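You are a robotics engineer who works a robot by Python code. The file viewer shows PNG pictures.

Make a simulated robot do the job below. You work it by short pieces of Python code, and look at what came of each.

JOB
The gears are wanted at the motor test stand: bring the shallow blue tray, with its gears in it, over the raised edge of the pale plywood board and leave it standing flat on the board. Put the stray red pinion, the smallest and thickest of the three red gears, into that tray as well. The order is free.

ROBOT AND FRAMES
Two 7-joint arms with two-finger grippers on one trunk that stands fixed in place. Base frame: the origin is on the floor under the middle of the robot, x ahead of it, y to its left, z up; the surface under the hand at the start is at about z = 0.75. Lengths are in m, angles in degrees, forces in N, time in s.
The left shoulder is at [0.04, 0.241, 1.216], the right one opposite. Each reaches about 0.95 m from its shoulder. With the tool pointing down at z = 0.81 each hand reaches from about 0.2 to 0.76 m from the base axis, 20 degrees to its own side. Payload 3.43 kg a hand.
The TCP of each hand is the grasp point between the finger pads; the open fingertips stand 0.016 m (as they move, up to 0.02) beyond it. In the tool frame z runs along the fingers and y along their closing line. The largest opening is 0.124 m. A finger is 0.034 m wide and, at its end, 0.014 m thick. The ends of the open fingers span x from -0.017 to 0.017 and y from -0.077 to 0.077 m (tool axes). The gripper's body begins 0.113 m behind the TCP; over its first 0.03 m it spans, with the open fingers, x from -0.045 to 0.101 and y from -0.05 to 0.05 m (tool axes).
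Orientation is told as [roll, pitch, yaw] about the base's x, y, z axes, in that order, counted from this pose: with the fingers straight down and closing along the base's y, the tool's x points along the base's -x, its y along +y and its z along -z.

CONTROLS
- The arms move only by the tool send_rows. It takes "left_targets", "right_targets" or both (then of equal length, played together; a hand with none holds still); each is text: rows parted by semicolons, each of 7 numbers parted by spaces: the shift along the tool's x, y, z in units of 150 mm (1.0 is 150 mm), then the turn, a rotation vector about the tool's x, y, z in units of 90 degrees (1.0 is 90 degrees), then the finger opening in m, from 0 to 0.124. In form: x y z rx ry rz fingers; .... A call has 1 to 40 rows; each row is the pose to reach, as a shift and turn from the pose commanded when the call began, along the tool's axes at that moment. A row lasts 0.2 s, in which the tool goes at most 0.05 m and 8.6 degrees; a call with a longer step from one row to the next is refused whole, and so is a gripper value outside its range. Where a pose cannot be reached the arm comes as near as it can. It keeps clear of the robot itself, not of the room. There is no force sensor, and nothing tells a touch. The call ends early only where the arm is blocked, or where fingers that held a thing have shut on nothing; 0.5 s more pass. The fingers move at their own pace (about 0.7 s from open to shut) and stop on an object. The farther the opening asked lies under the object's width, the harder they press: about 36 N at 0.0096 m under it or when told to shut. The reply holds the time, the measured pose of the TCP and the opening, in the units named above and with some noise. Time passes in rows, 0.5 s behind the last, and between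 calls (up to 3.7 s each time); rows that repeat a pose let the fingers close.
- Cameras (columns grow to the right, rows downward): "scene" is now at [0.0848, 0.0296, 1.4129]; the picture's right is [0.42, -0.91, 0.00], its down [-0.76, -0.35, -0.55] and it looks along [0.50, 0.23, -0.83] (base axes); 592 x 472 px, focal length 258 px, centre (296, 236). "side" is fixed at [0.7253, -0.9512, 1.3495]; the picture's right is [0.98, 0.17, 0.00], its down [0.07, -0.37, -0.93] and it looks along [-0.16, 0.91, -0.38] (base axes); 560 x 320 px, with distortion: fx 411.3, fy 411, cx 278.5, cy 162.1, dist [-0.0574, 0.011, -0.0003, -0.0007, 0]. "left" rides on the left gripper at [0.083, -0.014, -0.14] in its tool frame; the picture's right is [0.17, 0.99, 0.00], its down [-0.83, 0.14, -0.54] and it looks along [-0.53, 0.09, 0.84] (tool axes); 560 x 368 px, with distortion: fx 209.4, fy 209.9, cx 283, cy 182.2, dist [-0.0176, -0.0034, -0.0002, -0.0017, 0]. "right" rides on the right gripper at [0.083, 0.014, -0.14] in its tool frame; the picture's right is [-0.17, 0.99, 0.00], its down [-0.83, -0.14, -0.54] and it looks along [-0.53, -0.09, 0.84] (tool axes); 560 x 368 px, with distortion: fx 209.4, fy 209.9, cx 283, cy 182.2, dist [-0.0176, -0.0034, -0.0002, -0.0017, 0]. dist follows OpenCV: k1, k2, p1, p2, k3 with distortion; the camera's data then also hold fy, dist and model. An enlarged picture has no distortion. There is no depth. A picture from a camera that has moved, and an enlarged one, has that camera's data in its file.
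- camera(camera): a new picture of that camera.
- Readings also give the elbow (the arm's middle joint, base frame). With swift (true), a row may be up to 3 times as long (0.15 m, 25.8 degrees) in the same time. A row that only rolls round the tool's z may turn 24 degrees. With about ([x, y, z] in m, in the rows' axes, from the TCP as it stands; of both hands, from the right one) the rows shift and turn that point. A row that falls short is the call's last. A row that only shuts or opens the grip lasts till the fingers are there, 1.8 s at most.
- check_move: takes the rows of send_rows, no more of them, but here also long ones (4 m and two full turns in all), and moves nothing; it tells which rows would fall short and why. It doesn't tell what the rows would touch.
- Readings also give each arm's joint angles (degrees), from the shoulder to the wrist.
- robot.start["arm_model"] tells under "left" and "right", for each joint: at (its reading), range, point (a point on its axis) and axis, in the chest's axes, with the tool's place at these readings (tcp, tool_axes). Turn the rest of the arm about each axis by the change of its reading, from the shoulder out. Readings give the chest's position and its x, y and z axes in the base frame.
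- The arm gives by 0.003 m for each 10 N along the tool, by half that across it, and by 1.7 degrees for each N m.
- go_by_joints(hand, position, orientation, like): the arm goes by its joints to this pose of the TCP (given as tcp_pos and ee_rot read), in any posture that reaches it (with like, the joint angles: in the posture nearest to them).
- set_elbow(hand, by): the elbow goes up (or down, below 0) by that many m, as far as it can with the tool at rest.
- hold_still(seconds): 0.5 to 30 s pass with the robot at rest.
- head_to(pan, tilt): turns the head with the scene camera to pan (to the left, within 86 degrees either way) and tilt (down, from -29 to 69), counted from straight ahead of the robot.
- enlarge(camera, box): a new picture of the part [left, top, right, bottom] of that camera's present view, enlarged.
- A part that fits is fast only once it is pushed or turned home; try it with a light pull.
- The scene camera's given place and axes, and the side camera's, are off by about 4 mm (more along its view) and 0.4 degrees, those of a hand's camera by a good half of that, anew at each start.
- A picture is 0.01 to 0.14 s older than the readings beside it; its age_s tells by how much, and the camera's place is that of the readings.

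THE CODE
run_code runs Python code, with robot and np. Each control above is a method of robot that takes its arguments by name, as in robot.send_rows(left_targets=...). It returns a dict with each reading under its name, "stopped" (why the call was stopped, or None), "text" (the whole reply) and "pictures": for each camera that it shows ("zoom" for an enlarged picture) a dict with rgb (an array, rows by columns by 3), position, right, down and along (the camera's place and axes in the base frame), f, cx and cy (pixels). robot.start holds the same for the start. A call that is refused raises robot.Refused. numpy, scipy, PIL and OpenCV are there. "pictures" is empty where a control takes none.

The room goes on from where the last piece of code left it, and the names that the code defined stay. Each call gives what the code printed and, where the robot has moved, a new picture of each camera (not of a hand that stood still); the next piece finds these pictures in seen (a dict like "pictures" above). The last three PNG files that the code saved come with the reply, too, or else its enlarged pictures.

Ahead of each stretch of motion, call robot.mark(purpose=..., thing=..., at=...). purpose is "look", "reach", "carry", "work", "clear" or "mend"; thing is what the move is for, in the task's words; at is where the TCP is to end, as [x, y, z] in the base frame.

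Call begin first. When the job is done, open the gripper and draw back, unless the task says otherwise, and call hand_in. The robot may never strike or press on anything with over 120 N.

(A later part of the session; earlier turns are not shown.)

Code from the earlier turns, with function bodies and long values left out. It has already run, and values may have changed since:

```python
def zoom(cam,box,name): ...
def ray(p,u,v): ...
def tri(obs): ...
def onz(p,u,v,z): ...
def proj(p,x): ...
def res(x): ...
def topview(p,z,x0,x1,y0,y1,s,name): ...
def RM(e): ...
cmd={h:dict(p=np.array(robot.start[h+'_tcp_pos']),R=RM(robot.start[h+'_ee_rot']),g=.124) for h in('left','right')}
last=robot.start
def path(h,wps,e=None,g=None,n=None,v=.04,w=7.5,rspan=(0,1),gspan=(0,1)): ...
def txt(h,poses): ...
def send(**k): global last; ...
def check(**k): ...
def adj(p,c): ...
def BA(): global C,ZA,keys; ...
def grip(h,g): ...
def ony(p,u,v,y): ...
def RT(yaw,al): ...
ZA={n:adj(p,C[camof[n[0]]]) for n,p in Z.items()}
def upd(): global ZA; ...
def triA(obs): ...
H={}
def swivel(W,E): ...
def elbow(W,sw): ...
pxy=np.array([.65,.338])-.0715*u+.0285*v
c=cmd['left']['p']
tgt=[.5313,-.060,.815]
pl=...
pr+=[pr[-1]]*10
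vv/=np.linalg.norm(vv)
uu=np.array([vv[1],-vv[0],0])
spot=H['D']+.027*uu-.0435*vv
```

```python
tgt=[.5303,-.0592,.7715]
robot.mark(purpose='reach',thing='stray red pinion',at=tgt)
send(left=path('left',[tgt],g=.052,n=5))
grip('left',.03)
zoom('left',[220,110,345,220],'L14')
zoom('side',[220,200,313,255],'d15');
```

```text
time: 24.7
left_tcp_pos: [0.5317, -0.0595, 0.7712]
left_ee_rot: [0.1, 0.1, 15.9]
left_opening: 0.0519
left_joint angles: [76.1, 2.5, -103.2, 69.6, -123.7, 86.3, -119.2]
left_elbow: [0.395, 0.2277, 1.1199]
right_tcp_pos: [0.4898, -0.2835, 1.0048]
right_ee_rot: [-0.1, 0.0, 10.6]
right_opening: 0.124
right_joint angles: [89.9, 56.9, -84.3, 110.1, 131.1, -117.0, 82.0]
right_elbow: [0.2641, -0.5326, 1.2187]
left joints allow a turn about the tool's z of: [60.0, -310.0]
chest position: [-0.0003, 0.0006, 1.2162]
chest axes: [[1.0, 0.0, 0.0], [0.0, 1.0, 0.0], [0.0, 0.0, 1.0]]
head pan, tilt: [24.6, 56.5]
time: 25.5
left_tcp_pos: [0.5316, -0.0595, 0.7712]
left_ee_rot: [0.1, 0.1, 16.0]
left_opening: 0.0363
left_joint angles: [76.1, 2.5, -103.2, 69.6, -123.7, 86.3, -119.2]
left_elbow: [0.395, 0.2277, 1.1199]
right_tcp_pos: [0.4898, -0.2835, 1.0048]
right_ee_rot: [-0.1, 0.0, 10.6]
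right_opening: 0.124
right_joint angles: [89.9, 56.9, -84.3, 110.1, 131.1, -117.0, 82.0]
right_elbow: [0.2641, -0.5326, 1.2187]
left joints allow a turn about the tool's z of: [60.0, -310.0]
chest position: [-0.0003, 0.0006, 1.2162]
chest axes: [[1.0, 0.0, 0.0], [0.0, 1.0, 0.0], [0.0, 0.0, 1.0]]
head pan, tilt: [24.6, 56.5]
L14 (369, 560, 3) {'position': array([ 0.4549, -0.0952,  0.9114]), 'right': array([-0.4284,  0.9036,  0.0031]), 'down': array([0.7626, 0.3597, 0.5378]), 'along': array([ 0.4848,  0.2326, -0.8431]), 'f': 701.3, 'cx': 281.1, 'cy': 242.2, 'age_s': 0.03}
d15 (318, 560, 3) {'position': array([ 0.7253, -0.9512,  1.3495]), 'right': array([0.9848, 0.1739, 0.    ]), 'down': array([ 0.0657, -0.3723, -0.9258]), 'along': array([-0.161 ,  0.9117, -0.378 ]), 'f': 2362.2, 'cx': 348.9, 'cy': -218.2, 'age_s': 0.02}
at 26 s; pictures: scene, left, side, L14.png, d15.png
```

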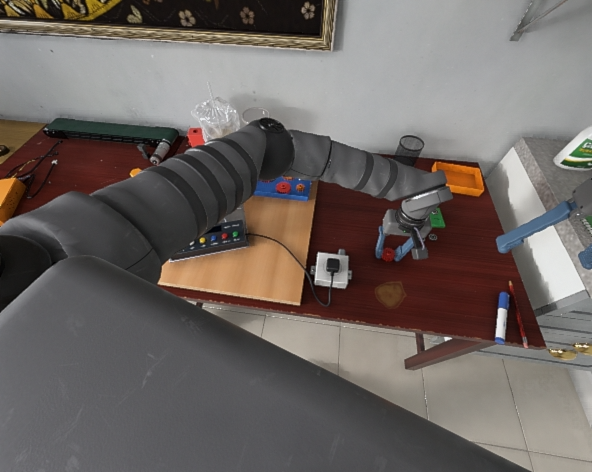

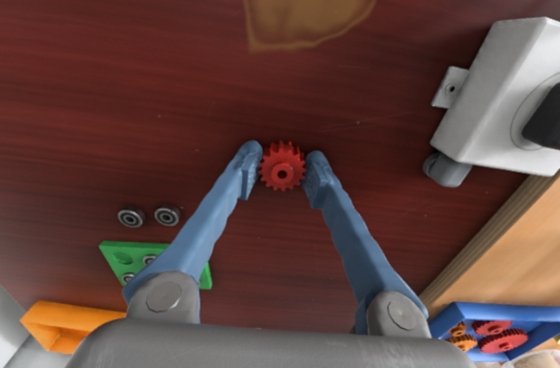

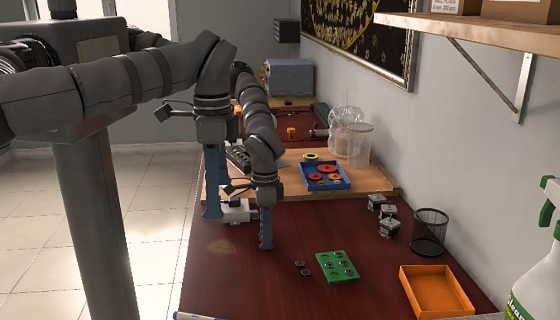

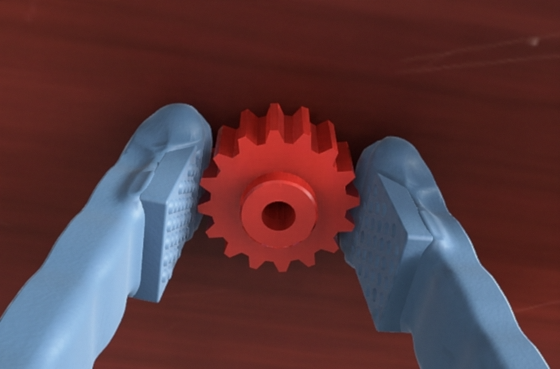

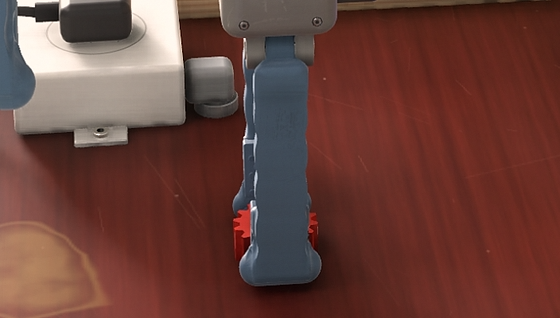

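```python
upd();off=onz(ZA['L14'],278,215,.772)-np.array(last['left_tcp_pos']);print('offset',off)
c=cmd['left']['p'];tgt=[spot[0]-off[0]-.0005,spot[1]-off[1],.826]
pl=path('left',[[c[0],c[1],.87],[c[0]+.01,c[1]+.06,.89],[tgt[0],tgt[1],.91],tgt],e=[0,0,15.6],n=19)
check(left=pl)
robot.mark(purpose='carry',thing='stray red pinion',at=tgt)
send(left=pl)
zoom('left',[190,100,380,280],'L15')
zoom('side',[280,135,373,198],'d16')
zoom('scene',[225,140,325,220],'s9');
```

```text
offset [-0.0022  0.0003  0.0008]
every row is in reach
time: 29.9
left_tcp_pos: [0.5955, 0.3781, 0.8283]
left_ee_rot: [0.0, -0.2, 15.4]
left_opening: 0.0363
left_joint angles: [85.4, 48.6, -106.6, 76.3, -112.1, 82.6, -160.4]
left_elbow: [0.304, 0.4936, 1.1847]
right_tcp_pos: [0.4898, -0.2835, 1.0049]
right_ee_rot: [-0.1, 0.0, 10.6]
right_opening: 0.124
right_joint angles: [89.9, 56.9, -84.3, 110.1, 131.1, -117.0, 82.0]
right_elbow: [0.2641, -0.5326, 1.2187]
left joints allow a turn about the tool's z of: [10.0, -350.0]
chest position: [-0.0003, 0.0006, 1.2162]
chest axes: [[1.0, 0.0, 0.0], [0.0, 1.0, 0.0], [0.0, 0.0, 1.0]]
head pan, tilt: [24.6, 56.5]
L15 (369, 560, 3) {'position': array([0.5181, 0.3433, 0.9661]), 'right': array([-4.204e-01,  9.073e-01,  2.000e-04]), 'down': array([0.7628, 0.3534, 0.5416]), 'along': array([ 0.4914,  0.2279, -0.8406]), 'f': 426.5, 'cx': 275.2, 'cy': 168.2, 'age_s': 0.038}
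d16 (318, 560, 3) {'position': array([ 0.7253, -0.9512,  1.3495]), 'right': array([0.9848, 0.1739, 0.    ]), 'down': array([ 0.0657, -0.3723, -0.9258]), 'along': array([-0.161 ,  0.9117, -0.378 ]), 'f': 2068.5, 'cx': 37.4, 'cy': 136.9, 'age_s': 0.028}
s9 (472, 592, 3) {'position': array([0.0848, 0.0296, 1.4129]), 'right': array([ 0.4159, -0.9094,  0.    ]), 'down': array([-0.7583, -0.3468, -0.552 ]), 'along': array([ 0.502 ,  0.2296, -0.8338]), 'f': 1524.1, 'cx': 419.9, 'cy': 566.4, 'age_s': 0.045}
at 30 s; pictures: scene, left, side, L15.png, d16.png, s9.png
```

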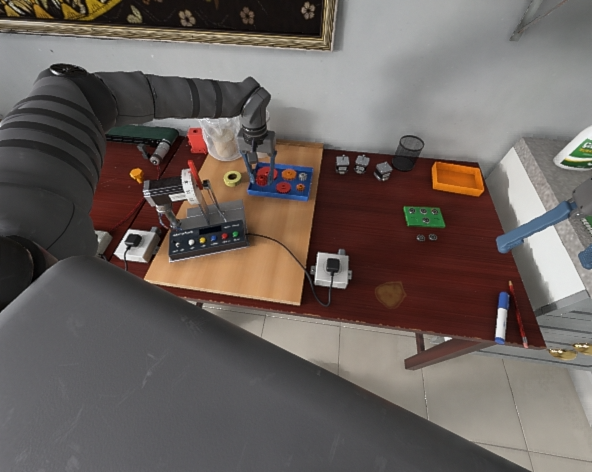

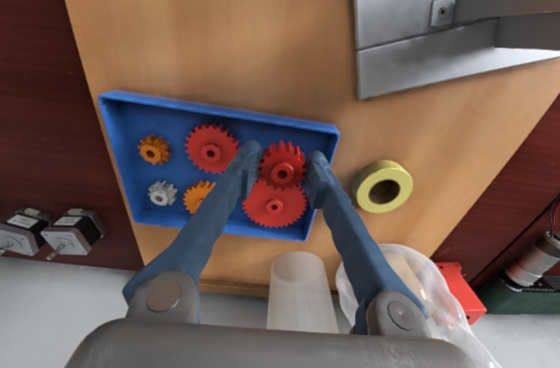

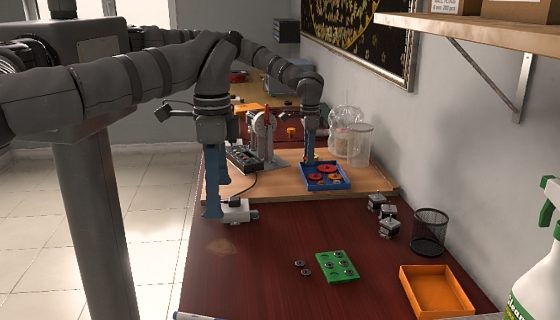

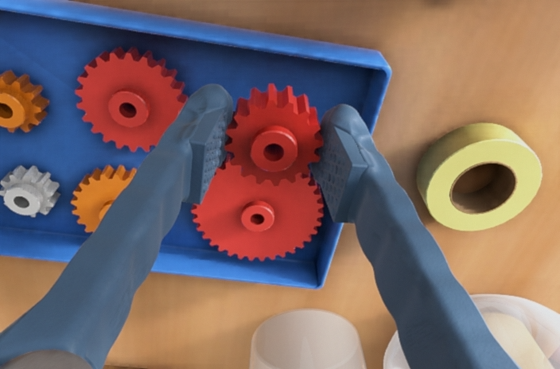

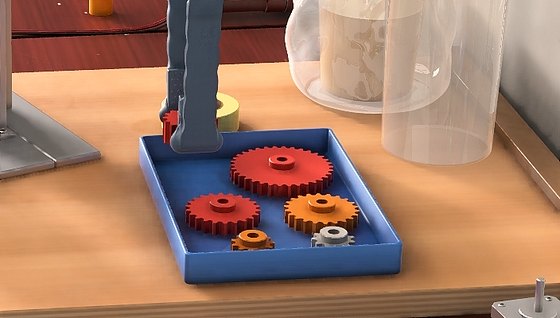

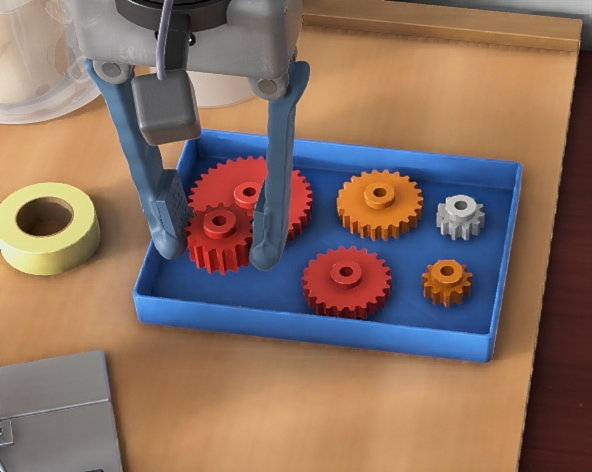

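```python
upd()
pn,e=triA(dict(L15=(273,153),s9=(219,219)));print(pn,e)
D=onz(ZA['L15'],391,69,.790);A=onz(ZA['L15'],321,289,.790);mr=onz(ZA['L15'],128,110,.787);br=onz(ZA['L15'],257,218,.787)
print(D,A,mr,br)
print(triA(dict(L15=(391,69),s9=(134,293),d16=(139,136))),triA(dict(L15=(128,110),s9=(347,271),d16=(223,200))))
pn2=onz(ZA['L15'],273,153,last['left_tcp_pos'][2]+.0008)
for k,x in dict(pn=pn,pn2=pn2,tcp=np.array(last['left_tcp_pos']),mr=mr,br=br,A=A).items():print(k,round((x-D)@uu,4),round((x-D)@vv,4))
```

```text
[0.592  0.3768 0.8326] [0.9, 0.9]
[0.5553 0.4162 0.79  ] [0.6896 0.4544 0.79  ] [0.6234 0.3185 0.787 ] [0.6573 0.398  0.787 ]
(array([0.5555, 0.4144, 0.7929]), [1.0, 1.8, 1.4]) (array([0.624 , 0.3182, 0.7883]), [1.3, 1.1, 0.2])
pn 0.0247 -0.0478
pn2 0.0262 -0.0468
tcp 0.0285 -0.0475
mr 0.0393 -0.1124
br 0.0933 -0.045
A 0.1396 0.0007
at 30 s; pictures: none, as the robot has not moved
```

```python
tgt=cmd['left']['p']+.0028*uu+.0013*vv;tgt[2]=.7927
robot.mark(purpose='carry',thing='stray red pinion',at=[float(x) for x in tgt])
send(left=path('left',[[tgt[0],tgt[1],.82],tgt],n=6))
zoom('left',[200,100,370,250],'L16')
zoom('scene',[225,140,325,220],'s10');
```

```text
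time: 31.5
left_tcp_pos: [0.5984, 0.3807, 0.7929]
left_ee_rot: [-0.1, -0.2, 15.4]
left_opening: 0.0363
left_joint angles: [81.7, 46.9, -106.2, 72.6, -111.5, 79.2, -160.7]
left_elbow: [0.3075, 0.4895, 1.1682]
right_tcp_pos: [0.4897, -0.2835, 1.0049]
right_ee_rot: [-0.1, 0.0, 10.6]
right_opening: 0.124
right_joint angles: [89.9, 56.9, -84.3, 110.1, 131.1, -117.0, 82.0]
right_elbow: [0.2641, -0.5326, 1.2187]
left joints allow a turn about the tool's z of: [10.0, -350.0]
chest position: [-0.0005, 0.0005, 1.2162]
chest axes: [[1.0, 0.0001, 0.0002], [-0.0001, 1.0, 0.0001], [-0.0002, -0.0001, 1.0]]
head pan, tilt: [24.6, 56.5]
L16 (369, 560, 3) {'position': array([0.5216, 0.3441, 0.934 ]), 'right': array([-4.205e-01,  9.073e-01, -4.000e-04]), 'down': array([0.7623, 0.3536, 0.542 ]), 'along': array([ 0.492 ,  0.2276, -0.8403]), 'f': 513.1, 'cx': 274.3, 'cy': 202.2, 'age_s': 0.024}
s10 (472, 592, 3) {'position': array([0.0846, 0.0295, 1.4129]), 'right': array([ 0.416 , -0.9094,  0.    ]), 'down': array([-0.7582, -0.3468, -0.5522]), 'along': array([ 0.5021,  0.2297, -0.8337]), 'f': 1524.1, 'cx': 419.9, 'cy': 566.4, 'age_s': 0.031}
at 31 s; pictures: scene, left, side, L16.png, s10.png
```

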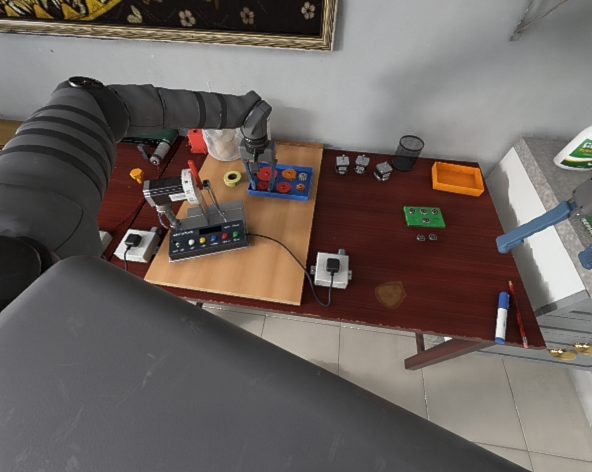

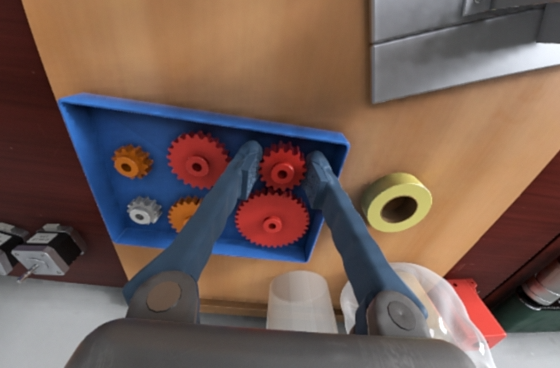

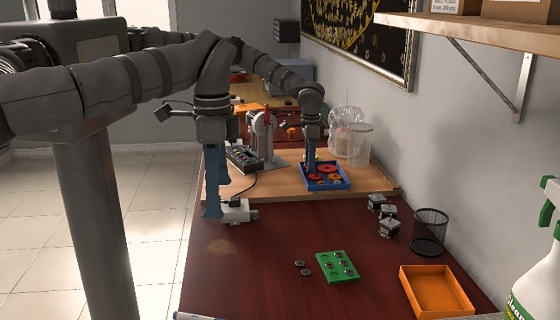

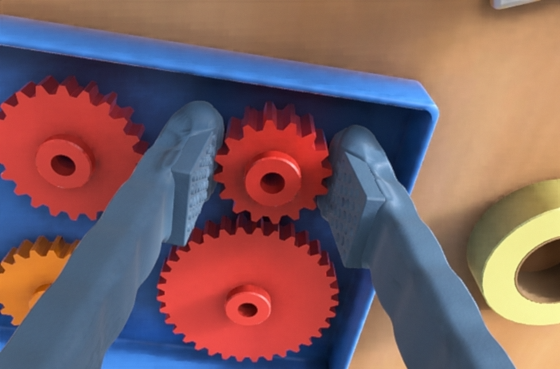

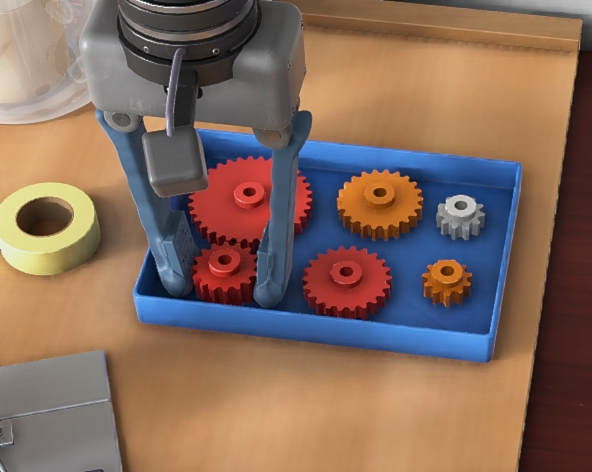

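```python
c=cmd['left']['p'];tgt=[.54,.31,.98]
robot.mark(purpose='clear',thing='stray red pinion',at=tgt)
grip('left',.045)
send(left=path('left',[[c[0],c[1],.87],[c[0],c[1],.94],tgt],g=.124,n=9,gspan=(.35,1)))
zoom('scene',[225,140,335,220],'s11')
zoom('side',[280,140,380,205],'d17')
zoom('scene',[130,110,350,320],'s12');
```

```text
time: 32.2
left_tcp_pos: [0.598, 0.3801, 0.7925]
left_ee_rot: [-0.1, -0.2, 15.4]
left_opening: 0.0445
left_joint angles: [81.6, 46.8, -106.1, 72.3, -111.4, 79.1, -160.8]
left_elbow: [0.3062, 0.4883, 1.1696]
right_tcp_pos: [0.4897, -0.2836, 1.0048]
right_ee_rot: [-0.1, 0.0, 10.6]
right_opening: 0.124
right_joint angles: [89.9, 56.9, -84.3, 110.1, 131.1, -117.0, 82.0]
right_elbow: [0.2641, -0.5326, 1.2187]
left joints allow a turn about the tool's z of: [10.0, -350.0]
chest position: [-0.0004, 0.0006, 1.2162]
chest axes: [[1.0, -0.0001, 0.0001], [0.0001, 1.0, 0.0], [-0.0001, 0.0, 1.0]]
head pan, tilt: [24.6, 56.5]
time: 34.5
left_tcp_pos: [0.5425, 0.3101, 0.9814]
left_ee_rot: [0.1, -0.1, 15.5]
left_opening: 0.1241
left_joint angles: [102.8, 52.8, -106.1, 97.9, -114.3, 100.4, -151.8]
left_elbow: [0.2817, 0.5165, 1.2597]
right_tcp_pos: [0.4898, -0.2835, 1.0048]
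right_ee_rot: [-0.1, 0.0, 10.6]
right_opening: 0.124
right_joint angles: [89.9, 56.9, -84.4, 110.1, 131.1, -117.0, 82.0]
right_elbow: [0.2641, -0.5326, 1.2187]
left joints allow a turn about the tool's z of: [20.0, -350.0]
chest position: [-0.0003, 0.0006, 1.2162]
chest axes: [[1.0, 0.0, 0.0], [0.0, 1.0, 0.0], [0.0, 0.0, 1.0]]
head pan, tilt: [24.6, 56.5]
s11 (472, 592, 3) {'position': array([0.0848, 0.0296, 1.4129]), 'right': array([ 0.4159, -0.9094,  0.    ]), 'down': array([-0.7583, -0.3468, -0.552 ]), 'along': array([ 0.502 ,  0.2296, -0.8339]), 'f': 1390.2, 'cx': 382.1, 'cy': 537.4, 'age_s': 0.02}
d17 (318, 560, 3) {'position': array([ 0.7253, -0.9512,  1.3495]), 'right': array([0.9848, 0.1739, 0.    ]), 'down': array([ 0.0657, -0.3723, -0.9258]), 'along': array([-0.161 ,  0.9117, -0.378 ]), 'f': 2004.2, 'cx': 27.7, 'cy': 107.9, 'age_s': 0.036}
s12 (472, 592, 3) {'position': array([0.0848, 0.0296, 1.4129]), 'right': array([ 0.4159, -0.9094,  0.    ]), 'down': array([-0.7583, -0.3468, -0.552 ]), 'along': array([ 0.502 ,  0.2296, -0.8339]), 'f': 580.6, 'cx': 421.9, 'cy': 283.2, 'age_s': 0.02}
at 35 s; pictures: scene, left, side, s11.png, d17.png, s12.png
```

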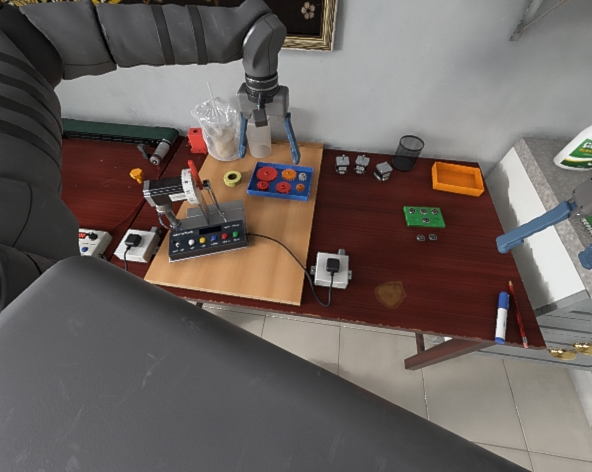

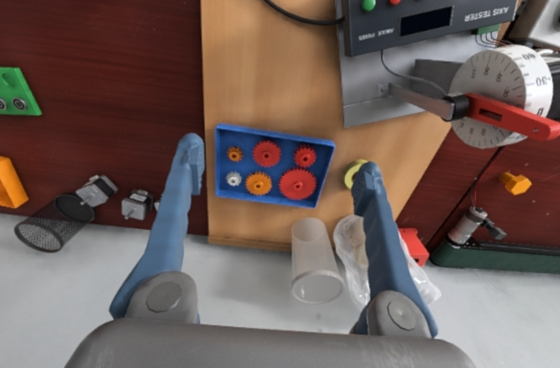

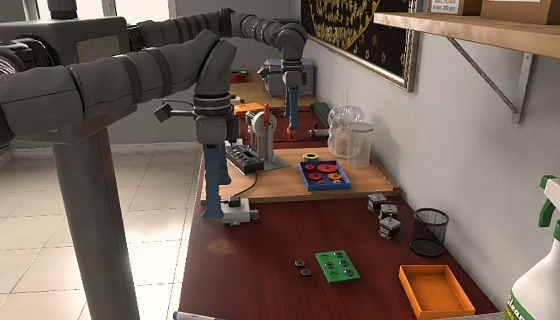

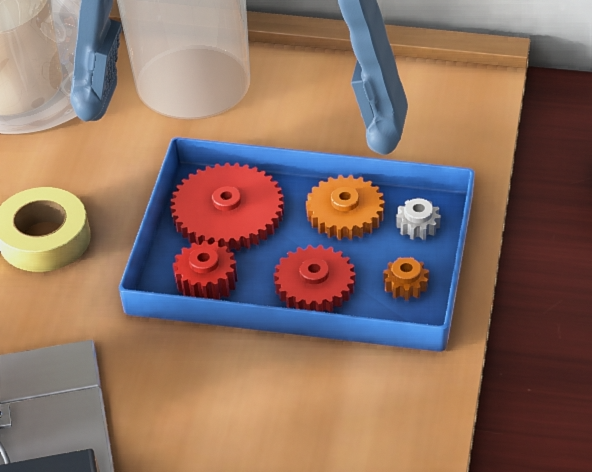

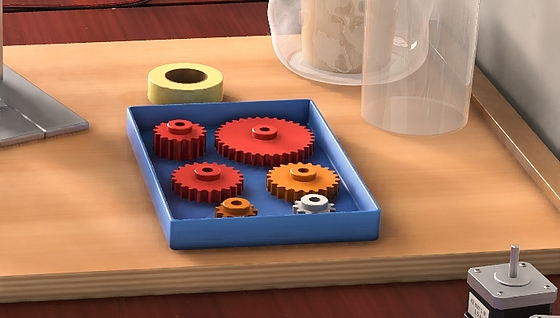

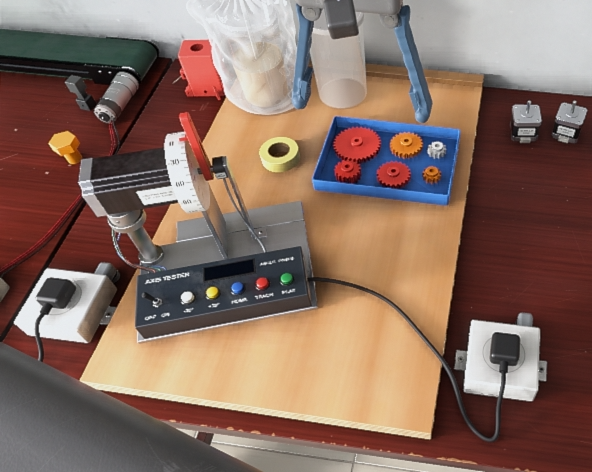

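Request:
hand_in()

```text
Handed in.
```

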